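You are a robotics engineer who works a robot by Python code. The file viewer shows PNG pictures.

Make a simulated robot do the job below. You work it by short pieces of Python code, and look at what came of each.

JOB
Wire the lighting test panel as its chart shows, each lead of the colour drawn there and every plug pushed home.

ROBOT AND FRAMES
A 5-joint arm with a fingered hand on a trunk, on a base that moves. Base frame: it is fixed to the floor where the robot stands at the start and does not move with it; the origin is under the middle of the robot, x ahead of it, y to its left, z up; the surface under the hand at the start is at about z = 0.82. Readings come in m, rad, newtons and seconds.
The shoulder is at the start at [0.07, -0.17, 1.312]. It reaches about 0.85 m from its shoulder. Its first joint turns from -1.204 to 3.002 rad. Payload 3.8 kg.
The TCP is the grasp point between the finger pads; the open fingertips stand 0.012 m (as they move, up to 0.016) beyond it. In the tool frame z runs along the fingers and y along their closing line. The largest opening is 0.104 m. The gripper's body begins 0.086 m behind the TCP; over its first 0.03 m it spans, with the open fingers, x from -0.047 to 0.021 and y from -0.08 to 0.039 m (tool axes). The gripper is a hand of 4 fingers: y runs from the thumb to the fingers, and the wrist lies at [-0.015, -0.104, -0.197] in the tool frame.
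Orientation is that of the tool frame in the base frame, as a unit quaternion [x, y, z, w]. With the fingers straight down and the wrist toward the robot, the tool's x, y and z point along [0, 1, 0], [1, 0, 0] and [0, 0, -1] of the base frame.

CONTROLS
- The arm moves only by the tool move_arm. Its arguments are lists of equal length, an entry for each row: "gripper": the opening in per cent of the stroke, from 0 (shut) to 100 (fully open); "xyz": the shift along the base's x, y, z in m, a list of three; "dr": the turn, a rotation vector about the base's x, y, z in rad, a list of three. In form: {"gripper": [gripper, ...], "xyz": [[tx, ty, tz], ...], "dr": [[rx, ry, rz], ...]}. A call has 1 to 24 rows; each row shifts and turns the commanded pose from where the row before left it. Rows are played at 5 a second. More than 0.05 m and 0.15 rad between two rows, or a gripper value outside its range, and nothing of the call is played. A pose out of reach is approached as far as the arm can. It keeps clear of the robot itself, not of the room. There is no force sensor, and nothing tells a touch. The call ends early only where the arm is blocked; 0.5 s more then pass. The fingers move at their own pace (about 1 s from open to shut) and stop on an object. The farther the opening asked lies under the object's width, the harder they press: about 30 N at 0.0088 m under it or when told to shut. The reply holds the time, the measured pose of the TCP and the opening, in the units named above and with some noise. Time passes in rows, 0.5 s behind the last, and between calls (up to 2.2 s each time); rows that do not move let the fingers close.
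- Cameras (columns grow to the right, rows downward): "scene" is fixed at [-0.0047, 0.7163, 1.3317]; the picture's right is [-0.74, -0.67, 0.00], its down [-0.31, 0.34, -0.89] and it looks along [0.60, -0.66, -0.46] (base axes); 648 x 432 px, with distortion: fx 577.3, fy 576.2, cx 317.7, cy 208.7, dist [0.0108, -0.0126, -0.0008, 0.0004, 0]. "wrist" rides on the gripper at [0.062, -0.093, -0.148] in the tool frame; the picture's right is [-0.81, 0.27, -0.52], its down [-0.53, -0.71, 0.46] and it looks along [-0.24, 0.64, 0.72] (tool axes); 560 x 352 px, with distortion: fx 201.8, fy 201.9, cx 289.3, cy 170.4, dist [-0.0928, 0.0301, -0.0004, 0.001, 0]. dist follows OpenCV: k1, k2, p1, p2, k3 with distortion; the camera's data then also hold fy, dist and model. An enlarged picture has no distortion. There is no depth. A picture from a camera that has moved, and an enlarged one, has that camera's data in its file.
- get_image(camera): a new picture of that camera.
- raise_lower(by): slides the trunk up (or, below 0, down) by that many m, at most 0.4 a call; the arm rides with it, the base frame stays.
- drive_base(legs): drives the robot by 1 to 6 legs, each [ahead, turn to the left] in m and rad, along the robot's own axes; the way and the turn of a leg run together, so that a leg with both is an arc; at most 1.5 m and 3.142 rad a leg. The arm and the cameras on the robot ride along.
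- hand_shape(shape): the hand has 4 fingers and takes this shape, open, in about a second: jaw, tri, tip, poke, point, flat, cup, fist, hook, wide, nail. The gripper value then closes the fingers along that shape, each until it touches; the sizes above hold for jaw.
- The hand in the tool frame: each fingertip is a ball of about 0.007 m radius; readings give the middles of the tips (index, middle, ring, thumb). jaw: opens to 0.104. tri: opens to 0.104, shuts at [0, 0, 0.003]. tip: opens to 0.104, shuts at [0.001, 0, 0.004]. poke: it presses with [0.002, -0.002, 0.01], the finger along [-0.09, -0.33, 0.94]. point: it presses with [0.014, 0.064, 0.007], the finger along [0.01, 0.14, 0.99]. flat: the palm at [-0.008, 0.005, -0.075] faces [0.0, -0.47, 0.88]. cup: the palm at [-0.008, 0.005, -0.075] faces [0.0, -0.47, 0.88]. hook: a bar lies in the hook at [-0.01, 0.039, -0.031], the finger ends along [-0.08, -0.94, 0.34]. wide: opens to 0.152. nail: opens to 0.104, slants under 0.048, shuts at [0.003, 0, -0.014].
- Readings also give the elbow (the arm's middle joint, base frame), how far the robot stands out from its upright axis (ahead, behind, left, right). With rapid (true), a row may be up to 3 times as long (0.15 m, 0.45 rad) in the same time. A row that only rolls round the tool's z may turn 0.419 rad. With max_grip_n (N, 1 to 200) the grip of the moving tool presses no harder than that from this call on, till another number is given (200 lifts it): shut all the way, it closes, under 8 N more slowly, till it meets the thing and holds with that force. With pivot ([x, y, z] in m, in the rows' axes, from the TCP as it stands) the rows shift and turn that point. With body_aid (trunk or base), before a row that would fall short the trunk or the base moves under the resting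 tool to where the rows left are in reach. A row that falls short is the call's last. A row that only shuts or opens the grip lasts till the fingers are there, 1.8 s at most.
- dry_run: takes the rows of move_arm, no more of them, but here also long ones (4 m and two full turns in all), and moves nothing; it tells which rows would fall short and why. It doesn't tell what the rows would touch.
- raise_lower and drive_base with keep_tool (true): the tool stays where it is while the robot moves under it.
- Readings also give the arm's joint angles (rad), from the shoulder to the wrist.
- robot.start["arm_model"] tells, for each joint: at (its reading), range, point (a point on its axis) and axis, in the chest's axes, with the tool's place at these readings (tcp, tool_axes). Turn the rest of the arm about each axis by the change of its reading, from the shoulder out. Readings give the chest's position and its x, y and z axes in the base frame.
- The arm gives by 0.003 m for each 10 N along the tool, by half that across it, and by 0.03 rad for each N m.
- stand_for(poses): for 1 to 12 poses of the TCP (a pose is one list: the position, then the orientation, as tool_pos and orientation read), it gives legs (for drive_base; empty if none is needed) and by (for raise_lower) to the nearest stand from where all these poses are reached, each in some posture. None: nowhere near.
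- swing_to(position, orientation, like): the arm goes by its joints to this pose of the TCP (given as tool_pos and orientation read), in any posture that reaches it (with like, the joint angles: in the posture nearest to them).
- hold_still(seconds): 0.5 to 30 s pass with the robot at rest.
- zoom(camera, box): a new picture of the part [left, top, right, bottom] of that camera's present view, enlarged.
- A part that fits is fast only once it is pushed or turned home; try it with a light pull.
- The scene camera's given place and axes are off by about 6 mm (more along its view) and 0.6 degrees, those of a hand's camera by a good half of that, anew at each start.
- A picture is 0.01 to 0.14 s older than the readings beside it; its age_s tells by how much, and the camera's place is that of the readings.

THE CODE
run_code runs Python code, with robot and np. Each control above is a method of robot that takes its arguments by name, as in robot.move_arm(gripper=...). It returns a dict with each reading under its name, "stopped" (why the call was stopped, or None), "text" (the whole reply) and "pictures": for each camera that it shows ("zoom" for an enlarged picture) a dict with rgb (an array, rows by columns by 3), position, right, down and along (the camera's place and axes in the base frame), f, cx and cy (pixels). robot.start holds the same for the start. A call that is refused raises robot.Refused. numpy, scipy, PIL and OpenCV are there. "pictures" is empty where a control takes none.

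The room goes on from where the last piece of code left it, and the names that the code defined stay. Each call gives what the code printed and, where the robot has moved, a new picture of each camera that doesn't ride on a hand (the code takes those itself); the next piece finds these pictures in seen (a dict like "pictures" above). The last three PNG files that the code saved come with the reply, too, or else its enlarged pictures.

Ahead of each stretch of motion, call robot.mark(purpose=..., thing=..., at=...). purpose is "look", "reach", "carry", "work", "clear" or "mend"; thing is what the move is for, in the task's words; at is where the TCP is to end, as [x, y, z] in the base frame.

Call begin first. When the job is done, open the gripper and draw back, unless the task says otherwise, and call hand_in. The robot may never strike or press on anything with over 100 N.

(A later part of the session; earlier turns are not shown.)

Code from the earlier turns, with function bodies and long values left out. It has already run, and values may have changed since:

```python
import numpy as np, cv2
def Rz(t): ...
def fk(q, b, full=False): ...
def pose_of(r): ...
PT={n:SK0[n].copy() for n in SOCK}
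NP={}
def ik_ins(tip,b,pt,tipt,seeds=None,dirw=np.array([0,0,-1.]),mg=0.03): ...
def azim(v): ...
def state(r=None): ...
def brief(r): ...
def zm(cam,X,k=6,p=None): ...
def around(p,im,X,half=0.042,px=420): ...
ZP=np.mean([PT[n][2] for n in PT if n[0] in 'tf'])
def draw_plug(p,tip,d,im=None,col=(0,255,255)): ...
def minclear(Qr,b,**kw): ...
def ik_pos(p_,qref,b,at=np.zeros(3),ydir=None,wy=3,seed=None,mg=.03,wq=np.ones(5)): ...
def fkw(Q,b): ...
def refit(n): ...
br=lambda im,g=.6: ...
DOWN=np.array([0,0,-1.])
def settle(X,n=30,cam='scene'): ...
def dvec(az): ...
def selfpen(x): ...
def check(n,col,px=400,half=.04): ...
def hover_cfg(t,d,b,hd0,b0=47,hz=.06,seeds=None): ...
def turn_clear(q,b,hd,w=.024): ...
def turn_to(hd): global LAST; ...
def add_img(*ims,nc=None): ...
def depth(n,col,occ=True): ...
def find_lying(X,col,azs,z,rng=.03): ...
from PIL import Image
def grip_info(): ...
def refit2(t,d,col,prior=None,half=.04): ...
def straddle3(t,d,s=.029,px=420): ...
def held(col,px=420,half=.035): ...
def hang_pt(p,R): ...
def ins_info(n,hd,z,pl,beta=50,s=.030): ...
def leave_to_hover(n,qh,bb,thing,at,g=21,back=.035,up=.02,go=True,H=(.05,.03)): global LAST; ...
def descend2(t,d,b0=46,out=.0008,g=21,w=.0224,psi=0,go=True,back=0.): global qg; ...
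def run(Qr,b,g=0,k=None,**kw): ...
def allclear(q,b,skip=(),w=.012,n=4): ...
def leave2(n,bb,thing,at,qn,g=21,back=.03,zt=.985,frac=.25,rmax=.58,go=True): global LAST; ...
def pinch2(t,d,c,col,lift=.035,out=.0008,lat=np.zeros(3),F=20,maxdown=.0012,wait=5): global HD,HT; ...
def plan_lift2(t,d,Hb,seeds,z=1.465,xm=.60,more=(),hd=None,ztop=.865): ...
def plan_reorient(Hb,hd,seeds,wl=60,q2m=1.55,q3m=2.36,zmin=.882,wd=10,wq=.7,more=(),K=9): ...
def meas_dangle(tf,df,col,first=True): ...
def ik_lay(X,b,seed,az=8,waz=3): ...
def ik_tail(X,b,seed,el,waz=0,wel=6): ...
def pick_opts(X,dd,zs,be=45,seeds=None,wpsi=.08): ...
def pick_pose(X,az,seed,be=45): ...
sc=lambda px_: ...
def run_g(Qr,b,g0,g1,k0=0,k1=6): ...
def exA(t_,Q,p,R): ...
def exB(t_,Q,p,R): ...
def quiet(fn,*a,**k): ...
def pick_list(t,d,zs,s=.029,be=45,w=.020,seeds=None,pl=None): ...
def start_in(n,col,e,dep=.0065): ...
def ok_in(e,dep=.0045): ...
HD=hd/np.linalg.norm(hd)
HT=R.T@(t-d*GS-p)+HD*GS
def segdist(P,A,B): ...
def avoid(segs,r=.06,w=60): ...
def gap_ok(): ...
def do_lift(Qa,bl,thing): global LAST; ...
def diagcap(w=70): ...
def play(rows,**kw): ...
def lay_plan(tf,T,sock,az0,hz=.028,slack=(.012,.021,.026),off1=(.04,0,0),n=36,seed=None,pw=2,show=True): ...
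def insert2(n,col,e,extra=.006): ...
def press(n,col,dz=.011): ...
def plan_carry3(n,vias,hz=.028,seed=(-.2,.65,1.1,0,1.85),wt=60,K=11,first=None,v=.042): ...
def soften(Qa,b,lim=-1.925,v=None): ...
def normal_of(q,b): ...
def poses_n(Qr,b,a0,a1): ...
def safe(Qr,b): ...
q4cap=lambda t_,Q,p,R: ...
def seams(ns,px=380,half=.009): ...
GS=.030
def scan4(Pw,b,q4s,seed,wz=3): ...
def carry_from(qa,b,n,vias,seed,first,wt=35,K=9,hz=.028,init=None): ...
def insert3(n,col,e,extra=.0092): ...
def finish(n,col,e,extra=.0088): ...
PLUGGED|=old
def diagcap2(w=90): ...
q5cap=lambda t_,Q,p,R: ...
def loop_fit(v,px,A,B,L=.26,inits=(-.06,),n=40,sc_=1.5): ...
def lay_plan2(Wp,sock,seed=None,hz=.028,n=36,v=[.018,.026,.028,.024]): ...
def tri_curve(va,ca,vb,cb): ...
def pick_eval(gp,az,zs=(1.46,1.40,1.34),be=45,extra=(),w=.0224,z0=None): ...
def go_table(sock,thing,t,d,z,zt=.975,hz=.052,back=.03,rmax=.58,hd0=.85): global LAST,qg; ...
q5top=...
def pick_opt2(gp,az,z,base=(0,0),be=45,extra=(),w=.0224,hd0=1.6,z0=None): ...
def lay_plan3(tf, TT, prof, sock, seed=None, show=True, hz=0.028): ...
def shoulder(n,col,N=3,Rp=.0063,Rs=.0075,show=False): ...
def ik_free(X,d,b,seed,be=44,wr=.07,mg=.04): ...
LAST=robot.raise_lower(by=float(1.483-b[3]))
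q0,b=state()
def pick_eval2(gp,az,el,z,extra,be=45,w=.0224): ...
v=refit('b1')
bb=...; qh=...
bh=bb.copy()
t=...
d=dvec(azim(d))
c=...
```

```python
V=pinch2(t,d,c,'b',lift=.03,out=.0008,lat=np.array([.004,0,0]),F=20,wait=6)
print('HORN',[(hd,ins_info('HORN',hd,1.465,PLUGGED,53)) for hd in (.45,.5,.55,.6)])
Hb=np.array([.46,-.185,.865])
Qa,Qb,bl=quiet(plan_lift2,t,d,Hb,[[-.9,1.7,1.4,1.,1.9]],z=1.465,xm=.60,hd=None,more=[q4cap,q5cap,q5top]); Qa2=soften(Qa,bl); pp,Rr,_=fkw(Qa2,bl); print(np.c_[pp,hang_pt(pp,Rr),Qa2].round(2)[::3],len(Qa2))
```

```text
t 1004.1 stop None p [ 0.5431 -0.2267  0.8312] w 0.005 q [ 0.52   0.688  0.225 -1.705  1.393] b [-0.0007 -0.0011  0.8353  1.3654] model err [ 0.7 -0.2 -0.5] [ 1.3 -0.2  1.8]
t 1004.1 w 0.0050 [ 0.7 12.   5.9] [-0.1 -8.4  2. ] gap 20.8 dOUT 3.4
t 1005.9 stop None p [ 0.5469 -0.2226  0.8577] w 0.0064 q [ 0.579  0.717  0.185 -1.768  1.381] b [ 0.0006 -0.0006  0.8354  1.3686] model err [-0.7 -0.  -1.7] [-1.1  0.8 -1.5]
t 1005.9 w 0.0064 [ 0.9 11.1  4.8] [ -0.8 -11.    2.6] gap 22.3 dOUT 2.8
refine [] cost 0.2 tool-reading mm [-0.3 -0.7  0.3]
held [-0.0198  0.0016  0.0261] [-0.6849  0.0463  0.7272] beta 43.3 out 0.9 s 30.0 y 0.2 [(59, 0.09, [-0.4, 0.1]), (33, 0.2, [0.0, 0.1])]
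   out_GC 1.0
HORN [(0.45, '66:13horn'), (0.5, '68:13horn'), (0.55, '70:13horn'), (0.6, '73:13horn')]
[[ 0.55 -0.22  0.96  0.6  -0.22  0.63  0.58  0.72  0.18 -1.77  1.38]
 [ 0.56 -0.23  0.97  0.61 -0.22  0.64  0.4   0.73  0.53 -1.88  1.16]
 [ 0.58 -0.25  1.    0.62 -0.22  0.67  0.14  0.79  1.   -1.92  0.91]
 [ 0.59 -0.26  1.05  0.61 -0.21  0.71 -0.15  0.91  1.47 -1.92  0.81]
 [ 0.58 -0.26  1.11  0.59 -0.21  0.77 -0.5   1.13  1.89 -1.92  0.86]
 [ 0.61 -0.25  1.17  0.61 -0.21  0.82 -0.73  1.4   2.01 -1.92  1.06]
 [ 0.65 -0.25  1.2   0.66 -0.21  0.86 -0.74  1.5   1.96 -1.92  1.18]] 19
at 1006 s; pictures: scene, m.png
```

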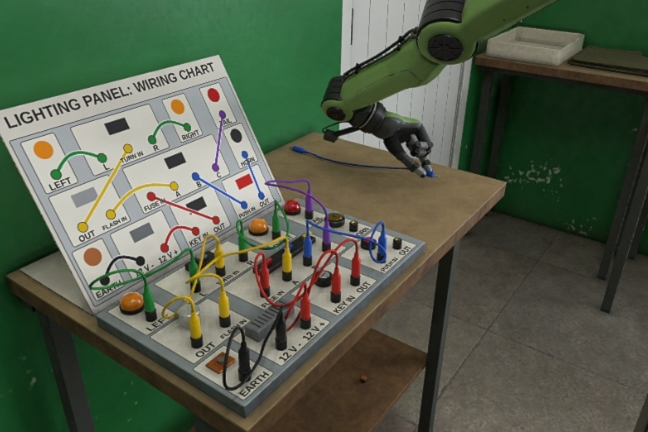

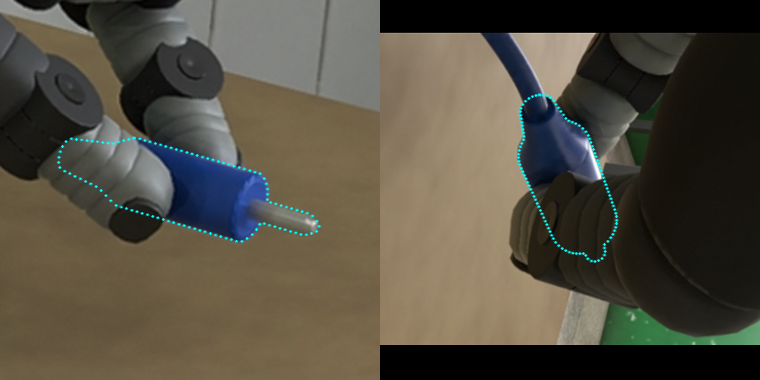

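```python
if do_lift(Qa2,bl,'second blue lead to socket HORN'):
    turn_to(.52)
    xc2=lambda t_,Q,p,R:np.maximum(0,hang_pt(p,R)[:,0]-np.interp(hang_pt(p,R)[:,1],[-.4,-.25,-.1,0],[.62,.6,.58,.55]))*50
    Qb,b=plan_reorient(Hb,None,[[-.9,1.7,1.55,.8,1.95]],wl=4,wd=5,wq=1.2,q3m=2.38,more=[xc2,q4cap,q5cap,q5top])
    pp,Rr,_=fkw(Qb,b); print('y max',hang_pt(pp,Rr)[:,1].max())
v=zm('scene',np.array([.56,-.3,.9]),2.5); Image.fromarray(br(v['rgb'],.8)).resize((810,540),Image.LANCZOS).save('m.png')
```

```text
in reach 19
t 1007.6 stop None p [ 0.5478 -0.2224  0.9531] w 0.0064 q [ 0.576  0.717  0.19  -1.773  1.374] b [ 0.0015 -0.0004  0.8355  1.463 ] model err [-0.2  0.1 -1.3] [ 0.5 -1.  -2.5]
in reach 19
t 1011.9 stop None p [ 0.6519 -0.2459  1.2027] w 0.0048 q [-0.731  1.508  1.953 -1.92   1.176] b [ 0.0004 -0.001   0.8355  1.4618] model err [-0.5 -0.2 -0.5] [ 0.4 -1.4  0.2]
t 1011.9 w 0.0048 [ 0.6 11.9  4.7] [ -0.8 -11.    2.6] gap 23.0 dOUT 2.5
t 1013.6 stop None p [ 0.5442 -0.4368  1.2021] w 0.0047 q [-0.733  1.508  1.953 -1.918  1.176] b [0.0023 0.0014 0.5166 1.4607] model err [-0.3 -1.3  0.7] [ 2.1 -4.1  0.6]
end 0.1 [ 0.507 -0.187  1.131] [-0.91  1.74  1.38  1.03  1.91] d [-0.    0.01 -1.  ] y [ 0.6   0.8  -0.04] (0.3014, 'table')
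[[ 0.54 -0.44  1.2   0.56 -0.4   0.86 -0.73  1.51  1.95 -1.92  1.18 -0.27 -0.87  0.4 ]
 [ 0.56 -0.37  1.21  0.57 -0.33  0.87 -0.67  1.54  2.13 -1.91  1.2  -0.14 -0.95  0.28]
 [ 0.58 -0.27  1.21  0.58 -0.22  0.88 -0.58  1.55  2.31 -1.74  1.27  0.12 -0.99  0.01]
 [ 0.59 -0.18  1.2   0.57 -0.13  0.88 -0.54  1.55  2.35 -1.41  1.39  0.38 -0.88 -0.28]
 [ 0.6  -0.11  1.18  0.57 -0.06  0.88 -0.52  1.55  2.26 -0.94  1.56  0.54 -0.62 -0.56]
 [ 0.61 -0.07  1.17  0.56 -0.03  0.88 -0.53  1.55  2.05 -0.36  1.75  0.53 -0.29 -0.8 ]
 [ 0.59 -0.08  1.16  0.54 -0.06  0.88 -0.6   1.59  1.79  0.23  1.95  0.34 -0.03 -0.94]
 [ 0.55 -0.13  1.15  0.51 -0.12  0.88 -0.73  1.68  1.55  0.71  2.11  0.05  0.05 -1.  ]
 [ 0.52 -0.17  1.14  0.47 -0.16  0.87 -0.86  1.73  1.42  0.96  2.   -0.02  0.01 -1.  ]
 [ 0.51 -0.19  1.13  0.46 -0.18  0.86 -0.91  1.74  1.38  1.03  1.91 -0.    0.01 -1.  ]] 28 (15, 28, (0.2432, 'chart', [0.001, 0.014, 0.004]))
y max -0.03259247469238903
at 1016 s; pictures: scene, m.png
```

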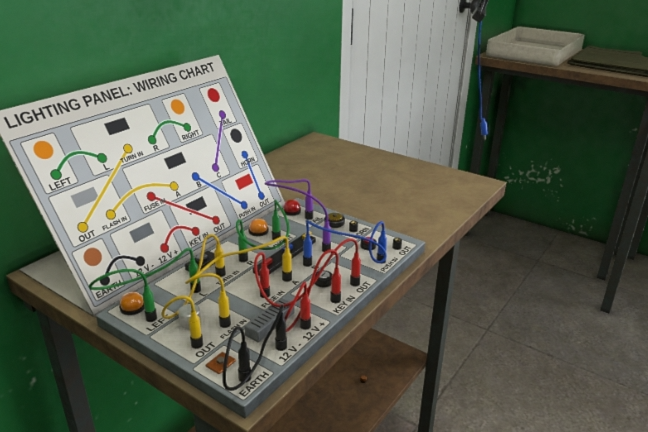

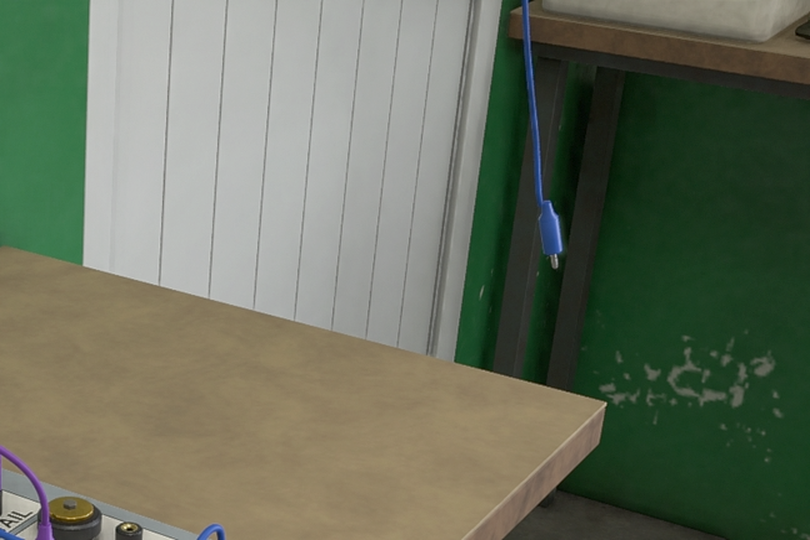

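```python
robot.mark(purpose='carry',thing='second blue lead to socket HORN',at=[float(x) for x in fk(Qb[-1],b)[0]])
if run(Qb,b,0):
    grip_info(); Hh=hang_pt(*pose_of(LAST)); print(Hh, settle(Hh+[0,0,.026],6))
    tf,df=meas_dangle(Hh+[0,.02,0],DOWN,'b',True); im1=np.array(Image.open('m.png')); held('b',400); add_img(im1)
```

```text
in reach 30
t 1020.8 stop None p [ 0.6051 -0.0741  1.1768] w 0.0042 q [-0.518  1.543  2.135 -0.562  1.676] b [-0.0006 -0.0018  0.5169  1.4624] model err [ 0.8  0.8 -1.7] [ 0.4 -0.6 -0.6]
t 1024.2 stop None p [ 0.5057 -0.1874  1.1322] w 0.005 q [-0.902  1.747  1.381  1.035  1.915] b [ 0.0009 -0.0006  0.5169  1.4614] model err [-0.1 -1.4 -1.5] [-0.5 -0.4 -0.5]
t 1024.2 w 0.0050 [ 0.8 11.7  5.1] [ 0.2 -9.9  2.4] gap 21.8 dOUT 2.4
[ 0.459  -0.1858  0.8664] -1
refine [] cost 0.1 tool-reading mm [0.3 0.3 0.5]
dangling [ 0.4687 -0.1532  0.8617] [ 0.039  0.023 -0.999] tilt 2.6 [(126, 0.1, [-0.0, -0.0]), (124, 0.08, [-0.6, 0.7])]
refine [] cost 0.1 tool-reading mm [0.3 0.3 0.5]
held [-0.0238 -0.0003  0.0249] [-0.7766 -0.055   0.6276] beta 51.1 out 1.2 s 32.2 y 0.6 [(98, 0.13, [0.0, 0.2]), (62, 0.2, [0.0, -0.1])]
   out_GC 1.5
at 1028 s; pictures: scene, m.png
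```

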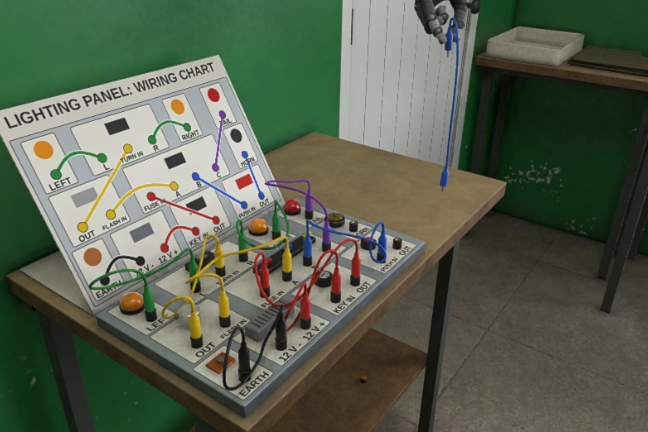

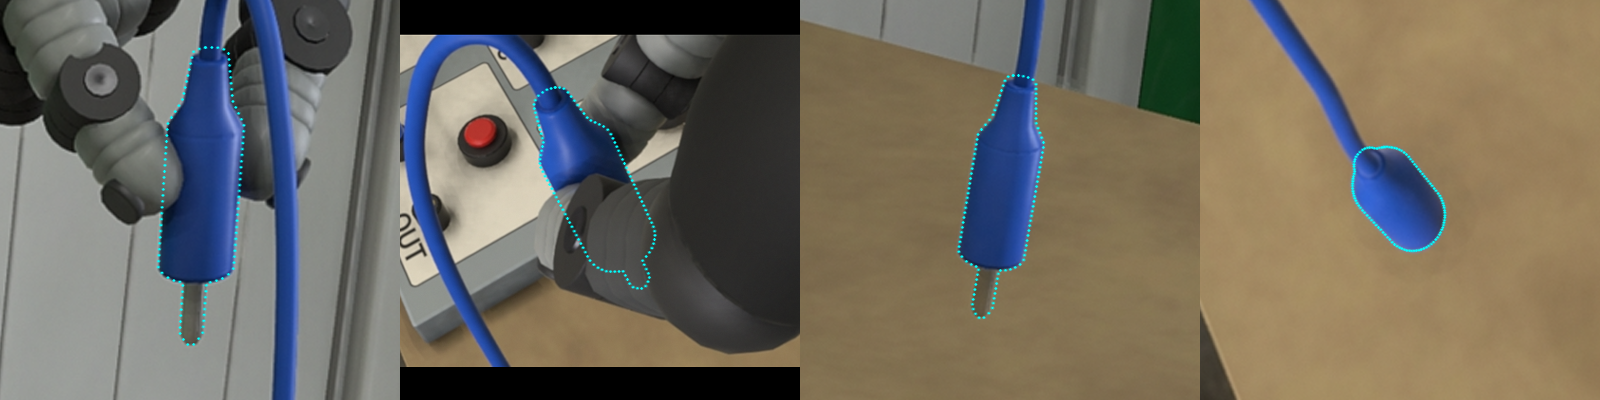

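```python
tf2,df2=meas_dangle(tf,df,'b',False); print((tf2-tf)*1000); tf=(tf+tf2)/2
Qr,b=lay_plan3(tf,np.array([.460,-.163,.8196]),[(.035,64,.010),(.10,67,.030),(.17,71,.045)],'HORN',seed=[-.3,.3,1.4,-.2,1.4])
o=ik_ins(PT['HORN']-[0,0,.0134],b,HD,HT,[Qr[-1]]); cl=allclear(o.x,b,['HORN'],.012,3); print(o.cost,o.x,cl,selfpen(Qr).max(),selfpen(o.x))
if o.cost<.1 and cl[0][0]>.006 and selfpen(Qr).max()==0 and minclear(Qr,b)[2][0]>.02:
    robot.mark(purpose='carry',thing='plug of the second blue lead to socket HORN',at=[float(x) for x in fk(Qr[-1],b)[0]])
    if run(Qr,b,0):
        grip_info(); e=check('HORN','b')
        v=zm('scene',np.array([.49,-.04,.86]),3.5); add_img(np.array(Image.fromarray(br(v['rgb'],.8)).resize((600,400),Image.LANCZOS)))
```

```text
refine [] cost 0.1 tool-reading mm [0.3 0.3 0.5]
dangling [ 0.4668 -0.1567  0.8618] [ 0.032  0.014 -0.999] tilt 2.0 [(126, 0.08, [0.0, 0.0]), (124, 0.11, [0.2, -0.2])]
[-1.9454 -3.5021  0.0791]
end [0.5174 0.0318 0.917 ] tool az 69 [-0.2765  0.228   1.545  -0.1908  1.3222]
[[  0.506  -0.186   1.134  -0.902   1.747   1.381   1.035   1.915   0.044  -0.154  -0.987 145.676]
 [  0.504  -0.188   1.121  -0.92    1.741   1.398   0.981   1.909   0.047  -0.182  -0.982 145.43 ]
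 [  0.501  -0.191   1.105  -0.945   1.732   1.42    0.907   1.901   0.05   -0.221  -0.974 145.285]
 [  0.498  -0.194   1.088  -0.969   1.724   1.443   0.833   1.893   0.052  -0.261  -0.964 145.38 ]
 [  0.499  -0.173   1.08   -0.857   1.516   1.519   0.705   1.941   0.026  -0.137  -0.99  125.244]
 [  0.499  -0.144   1.063  -0.765   1.293   1.612   0.52    1.962   0.014  -0.023  -1.    108.509]
 [  0.498  -0.109   1.036  -0.683   1.03    1.726   0.243   1.896   0.032   0.033  -0.999  92.571]
 [  0.498  -0.073   1.002  -0.58    0.727   1.788  -0.03    1.738   0.038   0.034  -0.999  78.762]
 [  0.5    -0.035   0.966  -0.471   0.478   1.752  -0.172   1.558   0.017   0.018  -1.     71.948]
 [  0.508   0.004   0.936  -0.359   0.312   1.645  -0.199   1.411   0.005   0.01   -1.     69.673]
 [  0.516   0.029   0.919  -0.286   0.236   1.556  -0.192   1.332   0.001   0.001  -1.     69.26 ]]
path error 0.0004091564274951164 22 (21, 22, (0.052, 'HORN', [0.0, -0.014, 0.003]))
r0 0.272 off 0.049 da -5 [145. 125.  93.  72.]
9.288356249367978e-27 [-0.2173  0.1954  1.3399 -0.0445  1.2899] [(0.0162, 'horn', [0.001, 0.012, 0.004]), (0.0243, 'button', [0.0, -0.013, 0.003]), (0.0251, 'panel', [0.0, -0.013, 0.003])] 0.0 0.0
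in reach 22
t 1032.7 stop None p [0.5181 0.0317 0.9158] w 0.0056 q [-0.271  0.225  1.534 -0.187  1.316] b [ 0.0006 -0.0018  0.5169  1.4633] model err [ 0.3  0.5 -0.7] [ 0.1 -2.1  1.5]
t 1032.7 w 0.0056 [ 0.9 11.6  5.8] [  0.1 -10.4   2.6] gap 22.2 dOUT 2.9
refine ['POUT'] cost 0.2 tool-reading mm [-0.1  0.4  0. ]
held [-0.0242  0.0024  0.0253] [-0.774   0.0359  0.6322] beta 50.8 out 0.7 s 32.5 y 0.6 [(95, 0.1, [-0.2, -0.1]), (59, 0.2, [0.1, -0.1])]
tip-HORN [ 3.5 -0.5 26.5] dir [ 0.09  -0.027 -0.996] tips [0.0009, 0.0116, 0.0058] [0.0001, -0.0104, 0.0026]
at 1033 s; pictures: scene, m.png
```

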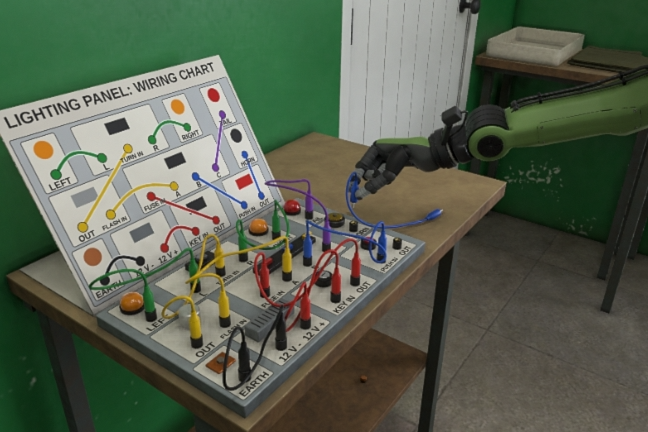

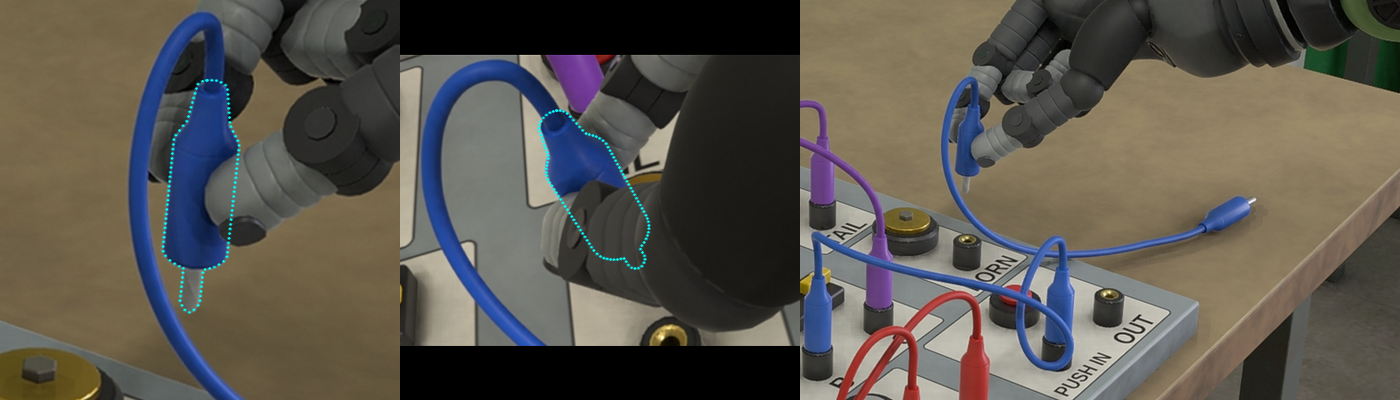

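```python
e,dp=insert3('HORN','b',e,extra=.0097); print(e,dp,shoulder('HORN','b'))
```

```text
t 1034.5 stop None p [0.5179 0.0307 0.8924] w 0.0049 q [-0.239  0.208  1.459 -0.208  1.37 ] b [ 0.0007 -0.0016  0.5169  1.4633] model err [-0.5  0.6 -0.6] [-1.4 -1.  -1.1]
refine ['POUT'] cost 0.3 tool-reading mm [-0.1  0.4 -0.8]
held [-0.0233 -0.0001  0.0248] [-0.7715 -0.0514  0.6341] beta 50.6 out 0.5 s 31.9 y 0.8 [(97, 0.1, [-0.7, -0.0]), (60, 0.16, [0.2, -0.1])]
tip-HORN [-1.3  0.5  3. ] dir [-0.073  0.026 -0.997] tips [0.001, 0.0115, 0.0051] [0.0011, -0.0102, 0.0031]
NOT STARTED
[-0.0013  0.0005  0.003 ] None (np.float64(15.8), np.float64(0.86), np.float64(-14.94), 8.3)
at 1035 s; pictures: scene, m.png
```

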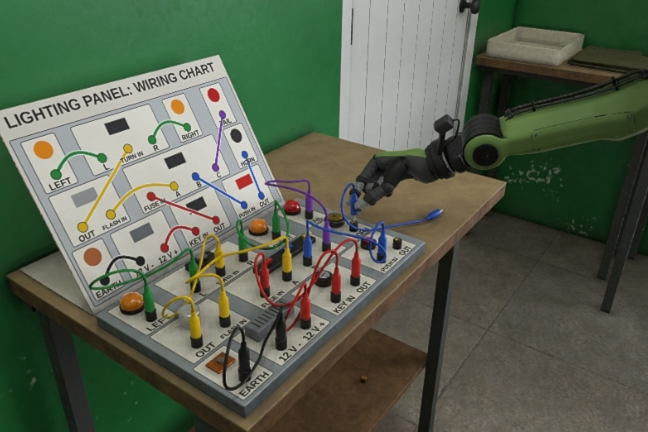

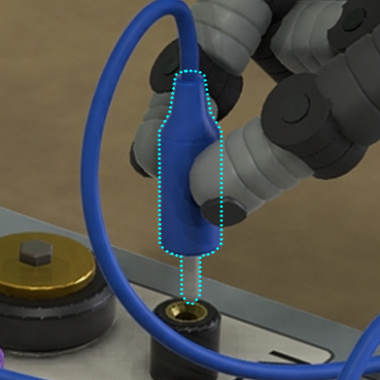

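```python
e=start_in('HORN','b',e,dep=.007); im0=np.array(Image.open('m.png'))[:,:380]
if ok_in(e,.0036) and gap_ok():
    dp=finish('HORN','b',e,.0097); add_img(im0); print(shoulder('HORN','b'))
```

```text
t 1036.0 stop None p [0.5166 0.0297 0.8836] w 0.0052 q [-0.229  0.201  1.396 -0.117  1.33 ] b [ 0.0004 -0.0017  0.5169  1.4633] model err [-0.7 -0.9 -1.3] [ 0.5 -0.2 -1.2]
t 1036.0 w 0.0052 [ 0.7 11.5  4.9] [  1.1 -10.2   3.1] gap 21.8 dOUT 1.1
refine ['POUT'] cost 0.6 tool-reading mm [0.5 1.4 0.9]
held [-0.0234  0.0008  0.025 ] [-0.7762 -0.0199  0.6301] beta 50.9 out 0.9 s 32.1 y 0.8 [(99, 0.12, [-0.5, 0.1]), (60, 0.13, [0.1, -0.1])]
tip-HORN [ 0.1 -0.1 -4.3] dir [-0.003  0.004 -1.   ] tips [0.0007, 0.0115, 0.0049] [0.0011, -0.0102, 0.0031]
t 1037.4 stop None p [0.5171 0.0316 0.8735] w 0.0056 q [-0.204  0.192  1.316 -0.044  1.319] b [-0.002  -0.0017  0.5168  1.4611] model err [0.3 0.2 2.3] [-0.7 -2.8 -0.3]
HORN depth mm 13.31 lean [-0.002 -0.022] [(96, 0.08, [-0.0, -0.0])]
hand moved 10.6 of 18.8
t 1037.4 w 0.0056 [ 1.1 11.   4.4] [ 1.9 -9.5  3. ] gap 20.6 dOUT 0.5
t 1038.7 stop None p [0.5164 0.0325 0.8758] w 0.0057 q [-0.218  0.195  1.356 -0.087  1.321] b [ 0.0005 -0.0002  0.5172  1.4616] model err [-0.4  0.2  0.4] [ 1.3 -0.1  1.4]
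HORN depth mm 13.26 lean [ 0.027 -0.008] [(94, 0.07, [0.0, -0.0])]
t 1038.7 w 0.0057 [ 1.1 11.   4.4] [ 0.  -9.7  1.4] gap 20.9 dOUT 3.0
(np.float64(15.4), np.float64(0.49), np.float64(-14.91), 6.4)
at 1039 s; pictures: scene, m.png
```

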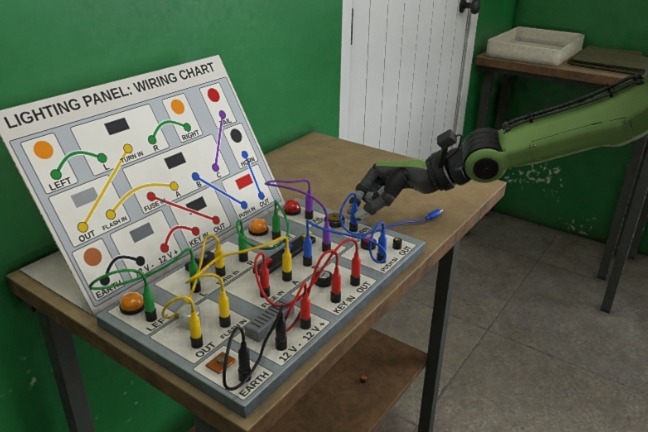

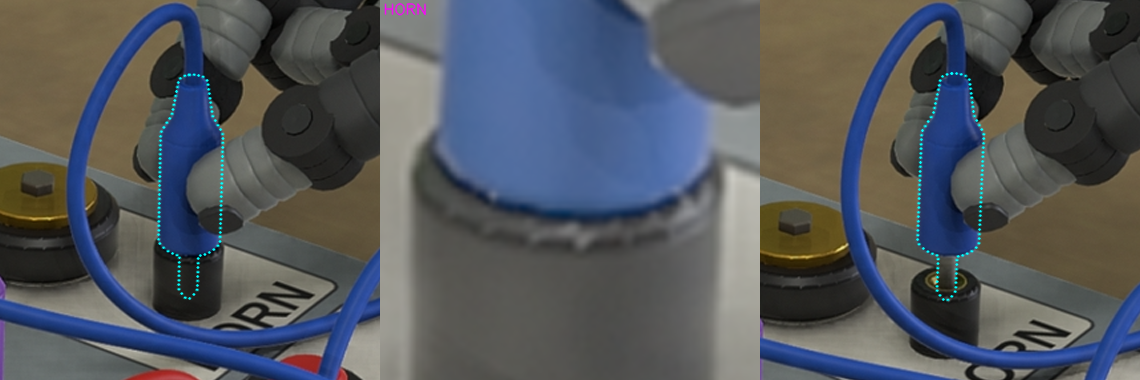

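```python
PLUGGED.add('HORN'); q0,b=state()
(t,d),im=find_lying(np.array([.46,-.13,ZP]),'b',range(245,290,5),z=ZP); Image.fromarray(im).save('m.png'); print('grip',t-d*GS)
for rot in (0,-5):
    dh=Rz(np.radians(rot))@d; th=t-d*GS+dh*GS; print('rot',rot)
    out=pick_list(th,dh,[1.462,1.42,1.38],s=.030,be=44,w=.0224,seeds={'pos':[np.r_[-.8,.6,1.4,-1.4,1.7,1.55,0,np.radians(44)]]})
print('POUT',[(hd,ins_info('POUT',hd,1.465,PLUGGED,50)) for hd in (1.15,1.3,1.45,1.6,1.75)])
```

```text
found 8.9 [ 0.4615 -0.1566  0.8256] az -93.1 el -2.0 [(119, 0.07, [-0.0, 0.0])]
grip [ 0.4631 -0.1267  0.8266]
rot 0
pos 1.462: 0.0 [-0.92  0.43  1.29 -1.25  1.81  1.81] psi -0 be 44 [(0.0006, 'table'), (0.0441, 'PIN'), (0.0465, 'panel')]
pos 1.420: 0.0 [-0.99  0.55  1.55 -1.42  1.77  1.66] psi -0 be 44 [(0.0006, 'table'), (0.0441, 'PIN'), (0.0465, 'panel')]
pos 1.380: 0.0 [-1.    0.67  1.76 -1.58  1.71  1.5 ] psi -0 be 44 [(0.0006, 'table'), (0.0441, 'PIN'), (0.0465, 'panel')]
rot -5
pos 1.462: 0.0 [-0.82  0.5   1.33 -1.36  1.72  1.63] psi -0 be 44 [(0.0006, 'table'), (0.0285, 'PIN'), (0.04, 'POUT')]
pos 1.420: 0.0 [-0.86  0.59  1.57 -1.52  1.67  1.51] psi -0 be 44 [(0.0006, 'table'), (0.0285, 'PIN'), (0.04, 'POUT')]
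pos 1.380: 0.0 [-0.87  0.68  1.76 -1.66  1.61  1.38] psi -0 be 44 [(0.0006, 'table'), (0.0285, 'PIN'), (0.04, 'POUT')]
POUT [(1.15, '118:18button'), (1.3, '128:18button'), (1.45, '137:18button'), (1.6, '141:15HORN'), (1.75, 'x')]
at 1039 s; pictures: m.png
```

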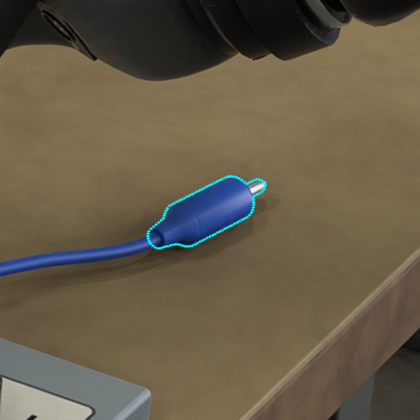

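```python
dh=Rz(np.radians(-4))@d; th=t-d*GS+dh*GS
c_,x,bb=pick_list(th,dh,[1.36],s=.030,be=44,w=.0224,seeds={'pos':[np.r_[-.9,.7,1.85,-1.7,1.6,1.35,0,np.radians(44)]]})[0]
qg=x[:5]; pg,Rg=fk(qg,bb); HDG=x[5]
qh=ik_pos(pg+[0,0,.04],qg,bb,ydir=Rg[:,1],wy=3,mg=.07); print(qh,fk(qh,b)[0],selfpen(qh),turn_clear(qh,b,bb[2]),allclear(qh,bb,[],.023,2))
ok=leave_to_hover('HORN',qh,b,'second plug of the second blue lead',t-d*GS,back=.035,up=.03); print(ok)
if ok and not LAST['stopped']:
    (t,d),im=find_lying(t-d*.026,'b',range(255,280,5),z=ZP); print(shoulder('HORN','b')); sm=seams(['HORN'],420)
    turn_to(HDG); LAST=robot.raise_lower(by=float(1.362-state()[1][3])); brief(LAST)
    t,d=refit2(t,d,'b'); print(t,d,azim(d),np.degrees(np.arcsin(d[2])),t-d*GS); add_img(sm)
    q0,b=state(); u=np.array([0,0,1.])-d*d[2]; u/=np.linalg.norm(u); o=ik_free(t-d*GS+u*.0012,d,b,qg,wr=.12); print(o.x[:5].round(3),np.degrees(o.x[5:]).round(1),[c[:2] for c in allclear(o.x[:5],b,[],.022,3)])
```

```text
pos 1.360: 0.0 [-0.88  0.73  1.85 -1.72  1.59  1.34] psi 0 be 44 [(0.0006, 'table'), (0.0315, 'PIN'), (0.0412, 'panel')]
[-0.8937  0.7685  1.9453 -1.8957  1.5295] [ 0.2252 -0.4239  0.9724] 0.0 (0.114, 'PIN', [0.066, -0.103, -0.16]) [(0.0382, 'PIN', [0.066, -0.103, -0.16]), (0.0408, 'table', [0.0, -0.019, 0.003])]
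[[ 0.514  0.019  0.897 -0.273  0.239  1.431 -0.046  1.328]
 [ 0.48  -0.041  0.965 -0.517  0.494  1.869 -0.34   1.362]
 [ 0.429 -0.118  0.968 -0.692  0.715  2.114 -0.791  1.387]
 [ 0.374 -0.207  0.966 -0.813  0.826  2.226 -1.213  1.413]
 [ 0.315 -0.298  0.972 -0.885  0.846  2.225 -1.575  1.447]
 [ 0.257 -0.384  0.977 -0.908  0.809  2.083 -1.826  1.496]
 [ 0.225 -0.424  0.972 -0.894  0.769  1.945 -1.896  1.53 ]]
21 every row is in reach (0, 18, (0.0345, 'HORN', [0.0, -0.019, 0.003])) (0.2107, 'table', [0.066, -0.103, -0.16])
t 1040.2 stop None p [0.5171 0.0319 0.876 ] w 0.0221 q [-0.222  0.195  1.358 -0.087  1.321] b [-0.     -0.0006  0.5169  1.4617] model err [2.5 0.9 1.3] [ 2.3 -1.9  1.3]
t 1045.3 stop None p [ 0.2246 -0.424   0.9723] w 0.0219 q [-0.894  0.766  1.943 -1.895  1.527] b [ 0.0001 -0.0006  0.5169  1.4617] model err [1.3 0.5 0.4] [-0.9  1.8  0.6]
True
found 9.0 [ 0.4615 -0.1566  0.8257] az -93.2 el -1.8 [(121, 0.07, [-0.0, 0.0])]
(np.float64(15.38), np.float64(0.45), np.float64(-14.93), 7.9)
t 1048.1 stop None p [ 0.4646 -0.119   0.9721] w 0.0219 q [-0.892  0.764  1.943 -1.895  1.525] b [ 0.0003 -0.0005  1.3533  1.4617] model err [ 0.7 -0.6  0.7] [-0.1  1.7 -0. ]
t 1049.8 stop None p [ 0.4646 -0.1192  0.8722] w 0.0219 q [-0.892  0.766  1.944 -1.897  1.525] b [ 0.0002 -0.0014  1.353   1.3624] model err [ 0.2 -0.1 -0.6] [-2.3  0.2 -1. ]
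refine ['POUT'] cost 0.5 tool-reading mm [-0.4  0.   0.8]
moved mm [-0.1  0.2  0.1] grip pt [-0.1  0.2  0.1] [-0.0553 -0.998  -0.0313] [(76, 0.07, [-0.0, 0.0]), (121, 0.09, [0.5, 0.4])]
[ 0.4614 -0.1565  0.8258] [-0.0553 -0.998  -0.0313] -93.17102174419651 -1.7937171691891007 [ 0.463  -0.1265  0.8267]
[-0.896  0.725  1.847 -1.694  1.591] [44.4 -0.4 -2.9] [(0.0003, 'table'), (0.0348, 'PIN'), (0.0433, 'panel')]
at 1050 s; pictures: scene, m.png
```

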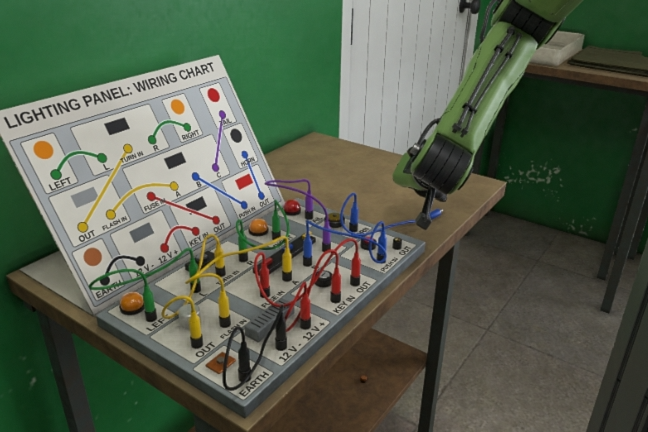

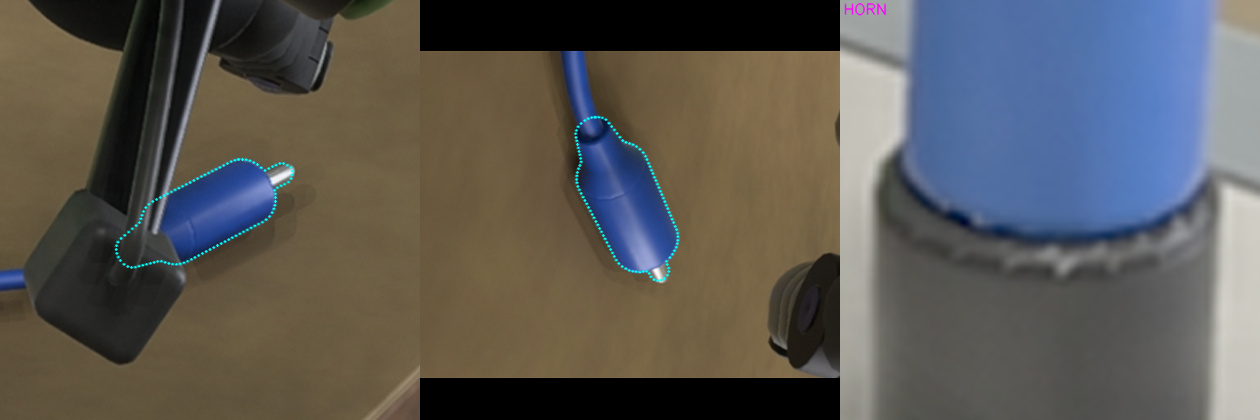

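```python
dh=Rz(np.radians(-3.3))@d; X=t-d*GS; qg=o.x[:5]
c=descend2(X+dh*GS,dh,44,out=.0013,g=21,psi=0)
if c is not None: c=straddle3(t,d,GS)
```

```text
grasp 0.01 [-0.895  0.724  1.845 -1.695  1.601] [44.7 -0.1]
every row is in reach [(0.032, 'PIN'), (0.0332, 'PIN'), (0.0337, 'PIN'), (0.0338, 'PIN')]
t 1051.2 stop None p [ 0.4638 -0.124   0.83  ] w 0.0215 q [-0.897  0.724  1.845 -1.696  1.602] b [ 0.0001 -0.0012  1.353   1.3625] model err [ 0.3  1.  -0.6] [-1.3 -0.4  0.4]
refine [] cost 0.4 tool-reading mm [ 0.1 -0.8  0.9]
plug - GC: along -0.7 y -0.3 out 1.5 dir in tool [-0.701 -0.     0.713] w 0.0215 [[0.0003, 0.019, 0.004], [-0.0013, -0.0191, 0.0037]]
refine [] cost 0.4 tool-reading mm [ 0.1 -0.8  0.9]
plug - GC: along -0.7 y -0.3 out 1.5 dir in tool [-0.7    0.057  0.712] w 0.0215 [[0.0003, 0.019, 0.004], [-0.0013, -0.0191, 0.0037]]
at 1051 s; pictures: scene, m.png
```

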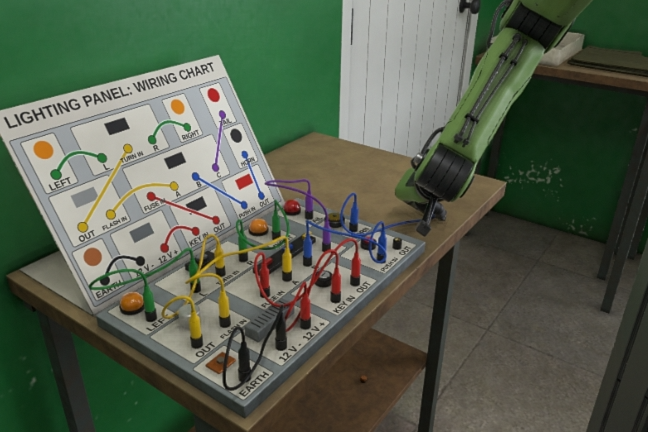

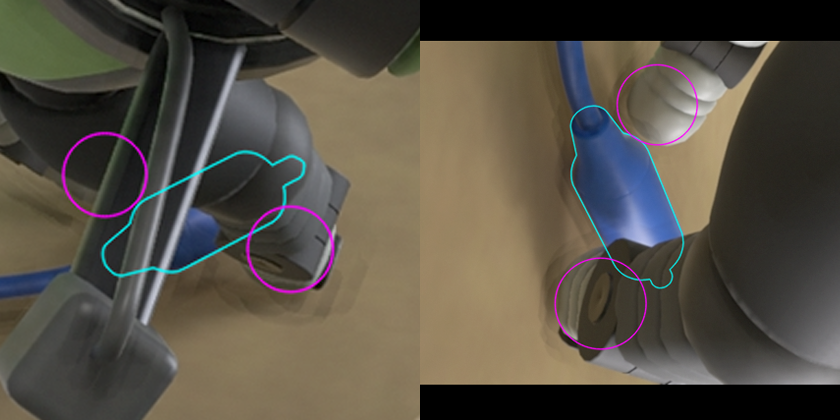

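```python
V=pinch2(t,d,c,'b',lift=.02,out=.0012,lat=np.array([0,.003,0]),F=20,wait=6)
if gap_ok():
    robot.mark(purpose='carry',thing='second plug of the second blue lead to socket PUSH OUT',at=[float(x) for x in PT['POUT']+[0,0,.058]])
    q0,b=state(); LAST=robot.raise_lower(by=float(1.475-b[3])); grip_info(); held('b',380)
    q0,b=state()
    Qr=carry_from(q0,b,'POUT',[(.3,(.43,-.06,.965)),(.62,(.41,.02,.965))],(-.85,.8,1.3,.6,1.7),'HORN',wt=30,K=9)
    v=zm('scene',np.array([.48,-.02,.89]),3); add_img(np.array(Image.fromarray(br(v['rgb'],.8)).resize((570,380),Image.LANCZOS)))
```

```text
t 1053.1 stop None p [ 0.4654 -0.125   0.8324] w 0.0028 q [-0.901  0.73   1.848 -1.695  1.607] b [ 0.0002 -0.0012  1.3529  1.3624] model err [ 0.  -0.1  0.5] [ 1.1 -0.1 -1.5]
t 1053.1 w 0.0028 [ 0.3 13.5  5.1] [ 0.3 -8.   2.9] gap 21.6 dOUT 1.6
t 1054.2 stop None p [ 0.4639 -0.1212  0.8497] w 0.0037 q [-0.923  0.756  1.913 -1.759  1.59 ] b [ 0.0006 -0.0014  1.353   1.3624] model err [-0.2  0.7 -0.4] [ 1.8 -0.4  0.7]
t 1054.2 w 0.0037 [ 0.7 12.2  5.2] [-0.5 -9.6  3. ] gap 21.9 dOUT 2.4
refine ['POUT'] cost 0.7 tool-reading mm [ 0.4 -0.3  0. ]
held [-0.0203  0.0008  0.0262] [-0.7135 -0.033   0.6999] beta 45.6 out 1.5 s 30.0 y 0.5 [(18, 0.09, [-0.1, 0.3]), (65, 0.11, [0.1, 0.0])]
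   out_GC 1.9
t 1056.1 w 0.0033 [ 0.7 12.2  5.2] [-0.5 -9.6  3. ] gap 21.9 dOUT 2.4
refine [] cost 0.2 tool-reading mm [ 0.3 -0.4 -0.5]
held [-0.0207  0.0014  0.0257] [-0.7249 -0.0116  0.6887] beta 46.5 out 1.3 s 29.9 y 0.5 [(0, 0.0, [-0.0, 0.0]), (60, 0.12, [0.0, -0.0])]
   out_GC 1.7
end 0.0 [-0.89  0.75  1.08  0.88  1.58] az 141 home 0.0 [(0.0198, 'button', [0.001, 0.012, 0.004]), (0.024, 'panel', [0.0, -0.013, 0.003])]
22 (21, 22, (0.0339, 'HORN', [-0.028, 0.025, -0.037]))
[-0.92  0.76  1.91 -1.76  1.59] tip [ 0.463 -0.151  0.96 ] dist 0.153 dir [-0.09 -1.    0.03] (0.1219, 'PIN')
[-0.97  0.81  1.99 -1.67  1.62] tip [ 0.468 -0.126  0.96 ] dist 0.135 dir [ 0.01 -1.   -0.06] (0.1297, 'HORN')
[-1.07  0.96  2.07 -1.43  1.69] tip [ 0.482 -0.072  0.955] dist 0.101 dir [ 0.19 -0.95 -0.25] (0.0959, 'HORN')
[-1.09  1.07  1.91 -1.04  1.76] tip [ 0.525 -0.035  0.923] dist 0.052 dir [ 0.28 -0.86 -0.41] (0.0477, 'HORN')
[-1.09  1.11  1.7  -0.65  1.82] tip [ 0.557 -0.023  0.895] dist 0.037 dir [ 0.28 -0.78 -0.56] (0.0389, 'HORN')
[-1.09  1.12  1.49 -0.26  1.87] tip [ 0.574 -0.021  0.882] dist 0.049 dir [ 0.23 -0.69 -0.69] (0.041, 'TAIL')
[-1.09  1.11  1.32  0.13  1.91] tip [ 0.568 -0.022  0.885] dist 0.056 dir [ 0.14 -0.57 -0.81] (0.0472, 'horn')
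[-1.09  1.08  1.2   0.51  1.93] tip [ 0.528 -0.018  0.901] dist 0.06 dir [-0.   -0.42 -0.91] (0.0386, 'HORN')
[-1.08  1.01  1.17  0.82  1.91] tip [ 0.466 -0.007  0.926] dist 0.096 dir [-0.16 -0.25 -0.96] (0.0632, 'HORN')
[-1.    0.86  1.14  0.99  1.78] tip [0.416 0.016 0.93 ] dist 0.127 dir [-0.2  -0.02 -0.98] (0.0692, 'HORN')
[-0.9   0.76  1.09  0.89  1.61] tip [0.431 0.03  0.888] dist 0.099 dir [-0.02  0.   -1.  ] (0.038, 'HORN')
at 1056 s; pictures: scene, m.png
```

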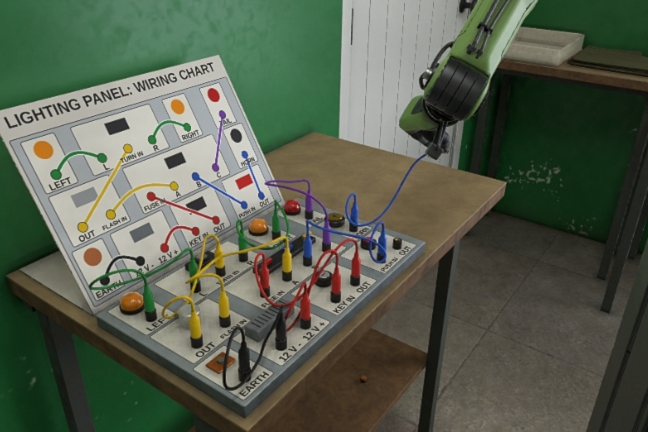

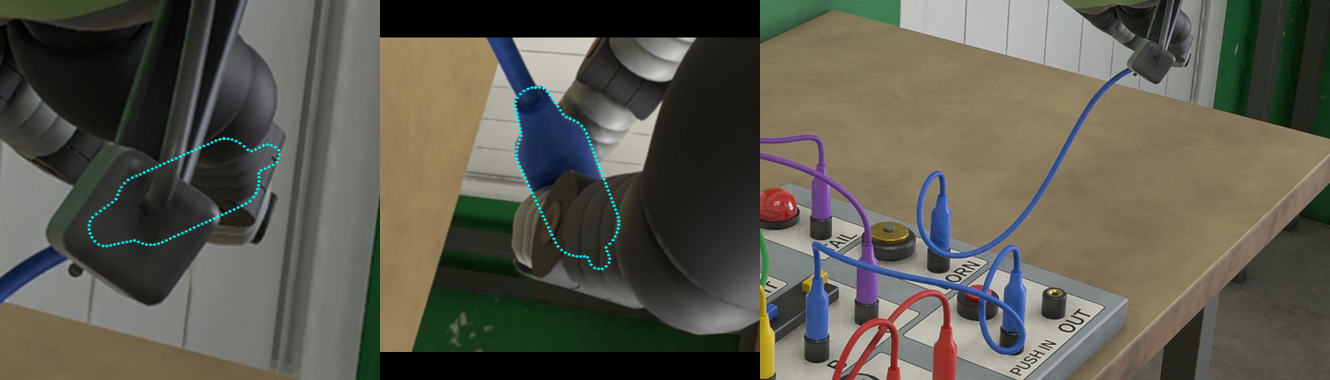

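```python
init=np.array([q0,[-1.05,.8,2.2,-1.45,1.55],[-1.09,.9,2.2,-.9,1.5],[-1.09,1.0,1.95,-.25,1.52],[-1.05,.98,1.55,.4,1.56],[-.89,.75,1.08,.88,1.58]])
Qr=carry_from(q0,b,'POUT',[(.28,(.395,-.04,.96)),(.52,(.36,.03,.955)),(.78,(.395,.035,.94))],(-.85,.8,1.3,.6,1.7),'HORN',wt=55,K=10,init=init); print(selfpen(Qr).max())
```

```text
end 0.0 [-0.89  0.75  1.08  0.88  1.58] az 141 home 0.0 [(0.0198, 'button', [0.001, 0.012, 0.004]), (0.024, 'panel', [0.0, -0.013, 0.003])]
21 (20, 21, (0.0339, 'HORN', [-0.028, 0.025, -0.037]))
[-0.92  0.76  1.91 -1.76  1.59] tip [ 0.463 -0.151  0.96 ] dist 0.153 dir [-0.09 -1.    0.03] (0.1219, 'PIN')
[-0.96  0.76  2.   -1.7   1.55] tip [ 0.448 -0.131  0.956] dist 0.145 dir [-0.   -1.   -0.03] (0.1299, 'table')
[-1.02  0.77  2.14 -1.54  1.47] tip [ 0.415 -0.089  0.95 ] dist 0.146 dir [ 0.15 -0.97 -0.18] (0.114, 'panel')
[-1.07  0.79  2.21 -1.32  1.4 ] tip [ 0.39  -0.044  0.941] dist 0.161 dir [ 0.28 -0.89 -0.36] (0.0974, 'PIN')
[-1.09  0.83  2.18 -1.    1.38] tip [0.375 0.004 0.922] dist 0.173 dir [ 0.35 -0.75 -0.56] (0.0706, 'PIN')
[-1.09  0.86  2.06 -0.62  1.4 ] tip [0.369 0.044 0.902] dist 0.18 dir [ 0.34 -0.58 -0.74] (0.0528, 'PIN')
[-1.09  0.89  1.9  -0.23  1.43] tip [0.368 0.067 0.894] dist 0.181 dir [ 0.28 -0.41 -0.87] (0.0435, 'PIN')
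[-1.09  0.92  1.73  0.15  1.48] tip [0.371 0.071 0.898] dist 0.174 dir [ 0.18 -0.25 -0.95] (0.042, 'PIN')
[-1.09  0.93  1.52  0.54  1.53] tip [0.385 0.052 0.911] dist 0.155 dir [ 0.06 -0.13 -0.99] (0.0528, 'PIN')
[-0.97  0.82  1.2   0.83  1.58] tip [0.421 0.03  0.898] dist 0.113 dir [ 0.   -0.03 -1.  ] (0.0441, 'PIN')
[-0.89  0.75  1.08  0.88  1.58] tip [0.433 0.031 0.883] dist 0.095 dir [ 0. -0. -1.] (0.0339, 'HORN')
0.0
at 1056 s; pictures: none, as the robot has not moved
```

```python
Qr=carry_from(q0,b,'POUT',[(.28,(.385,-.06,.935)),(.45,(.345,-.005,.91)),(.62,(.345,.025,.905)),(.8,(.39,.025,.925))],(-.85,.8,1.3,.6,1.7),'HORN',wt=60,K=10,init=init); print(selfpen(Qr).max())
pp,Rr,_=fkw(Qr,b); tl=pp+Rr@(HT-HD*.055); print(tl[:,1].max(), tl[tl[:,1].argmax()])
```

```text
end 0.0 [-0.89  0.75  1.08  0.88  1.58] az 141 home 0.0 [(0.0198, 'button', [0.001, 0.012, 0.004]), (0.024, 'panel', [0.0, -0.013, 0.003])]
20 (19, 20, (0.0339, 'HORN', [-0.028, 0.025, -0.037]))
[-0.92  0.76  1.91 -1.76  1.59] tip [ 0.463 -0.151  0.96 ] dist 0.153 dir [-0.09 -1.    0.03] (0.1219, 'PIN')
[-0.97  0.76  2.   -1.69  1.54] tip [ 0.446 -0.138  0.957] dist 0.151 dir [ 0.   -1.   -0.02] (0.1309, 'table')
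[-1.05  0.76  2.14 -1.52  1.46] tip [ 0.407 -0.105  0.948] dist 0.16 dir [ 0.16 -0.97 -0.17] (0.1173, 'panel')
[-1.09  0.72  2.16 -1.23  1.4 ] tip [ 0.369 -0.062  0.92 ] dist 0.176 dir [ 0.22 -0.89 -0.39] (0.0913, 'panel')
[-1.09  0.67  2.07 -0.86  1.39] tip [ 0.34  -0.019  0.887] dist 0.193 dir [ 0.19 -0.76 -0.63] (0.077, 'PIN')
[-1.09  0.65  1.94 -0.46  1.41] tip [0.324 0.015 0.869] dist 0.205 dir [ 0.14 -0.57 -0.81] (0.0652, 'PIN')
[-1.09  0.69  1.79 -0.06  1.45] tip [0.326 0.037 0.87 ] dist 0.201 dir [ 0.09 -0.38 -0.92] (0.0559, 'PIN')
[-1.09  0.77  1.62  0.34  1.5 ] tip [0.344 0.043 0.888] dist 0.185 dir [ 0.04 -0.2  -0.98] (0.0487, 'PIN')
[-1.06  0.86  1.37  0.74  1.56] tip [0.385 0.03  0.911] dist 0.15 dir [-0.02 -0.06 -1.  ] (0.0616, 'PIN')
[-0.91  0.77  1.11  0.87  1.58] tip [0.429 0.03  0.887] dist 0.101 dir [-0.   -0.01 -1.  ] (0.0393, 'HORN')
0.0
0.05773663750136489 [0.3295 0.0577 0.9298]
at 1056 s; pictures: none, as the robot has not moved
```

```python
if run(Qr,b,0):
    grip_info()
    if gap_ok(): e=check('POUT','b')
    v=zm('scene',np.array([.46,.04,.88]),4); add_img(np.array(Image.fromarray(br(v['rgb'],.8)).resize((600,400),Image.LANCZOS)))
    q0,b=state(); o2=ik_ins(PT['POUT']-[0,0,.0134],b,HD,HT,[q0]); print(o2.cost,allclear(o2.x,b,['POUT'],.012,3))
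```

```text
in reach 20
t 1061.0 stop None p [0.4359 0.0271 0.9162] w 0.0015 q [-0.885  0.756  1.086  0.871  1.59 ] b [0.0005 0.0017 1.353  1.4752] model err [ 0.6 -1.5  0.4] [ 0.5  2.5 -3.6]
t 1061.0 w 0.0015 [ 0.7 12.2  5.2] [-0.5 -9.6  3. ] gap 21.9 dOUT 2.4
refine [] cost 0.5 tool-reading mm [-0.5 -0.5 -1.2]
held [-0.021   0.0006  0.0245] [-0.7553 -0.0345  0.6545] beta 49.1 out 1.6 s 29.3 y 0.3 [(102, 0.07, [0.3, -0.1]), (33, 0.11, [-0.0, 0.0])]
tip-POUT [-0.  -1.8 28.2] dir [ 0.018 -0.046 -0.999] tips [0.0007, 0.0122, 0.0052] [-0.0005, -0.0096, 0.003]
1.8672689298431073e-26 [(0.0194, 'button', [0.001, 0.012, 0.004]), (0.023, 'panel', [0.0, -0.013, 0.003]), (0.0256, 'HORN', [-0.01, 0.033, -0.039])]
at 1061 s; pictures: scene, m.png
```

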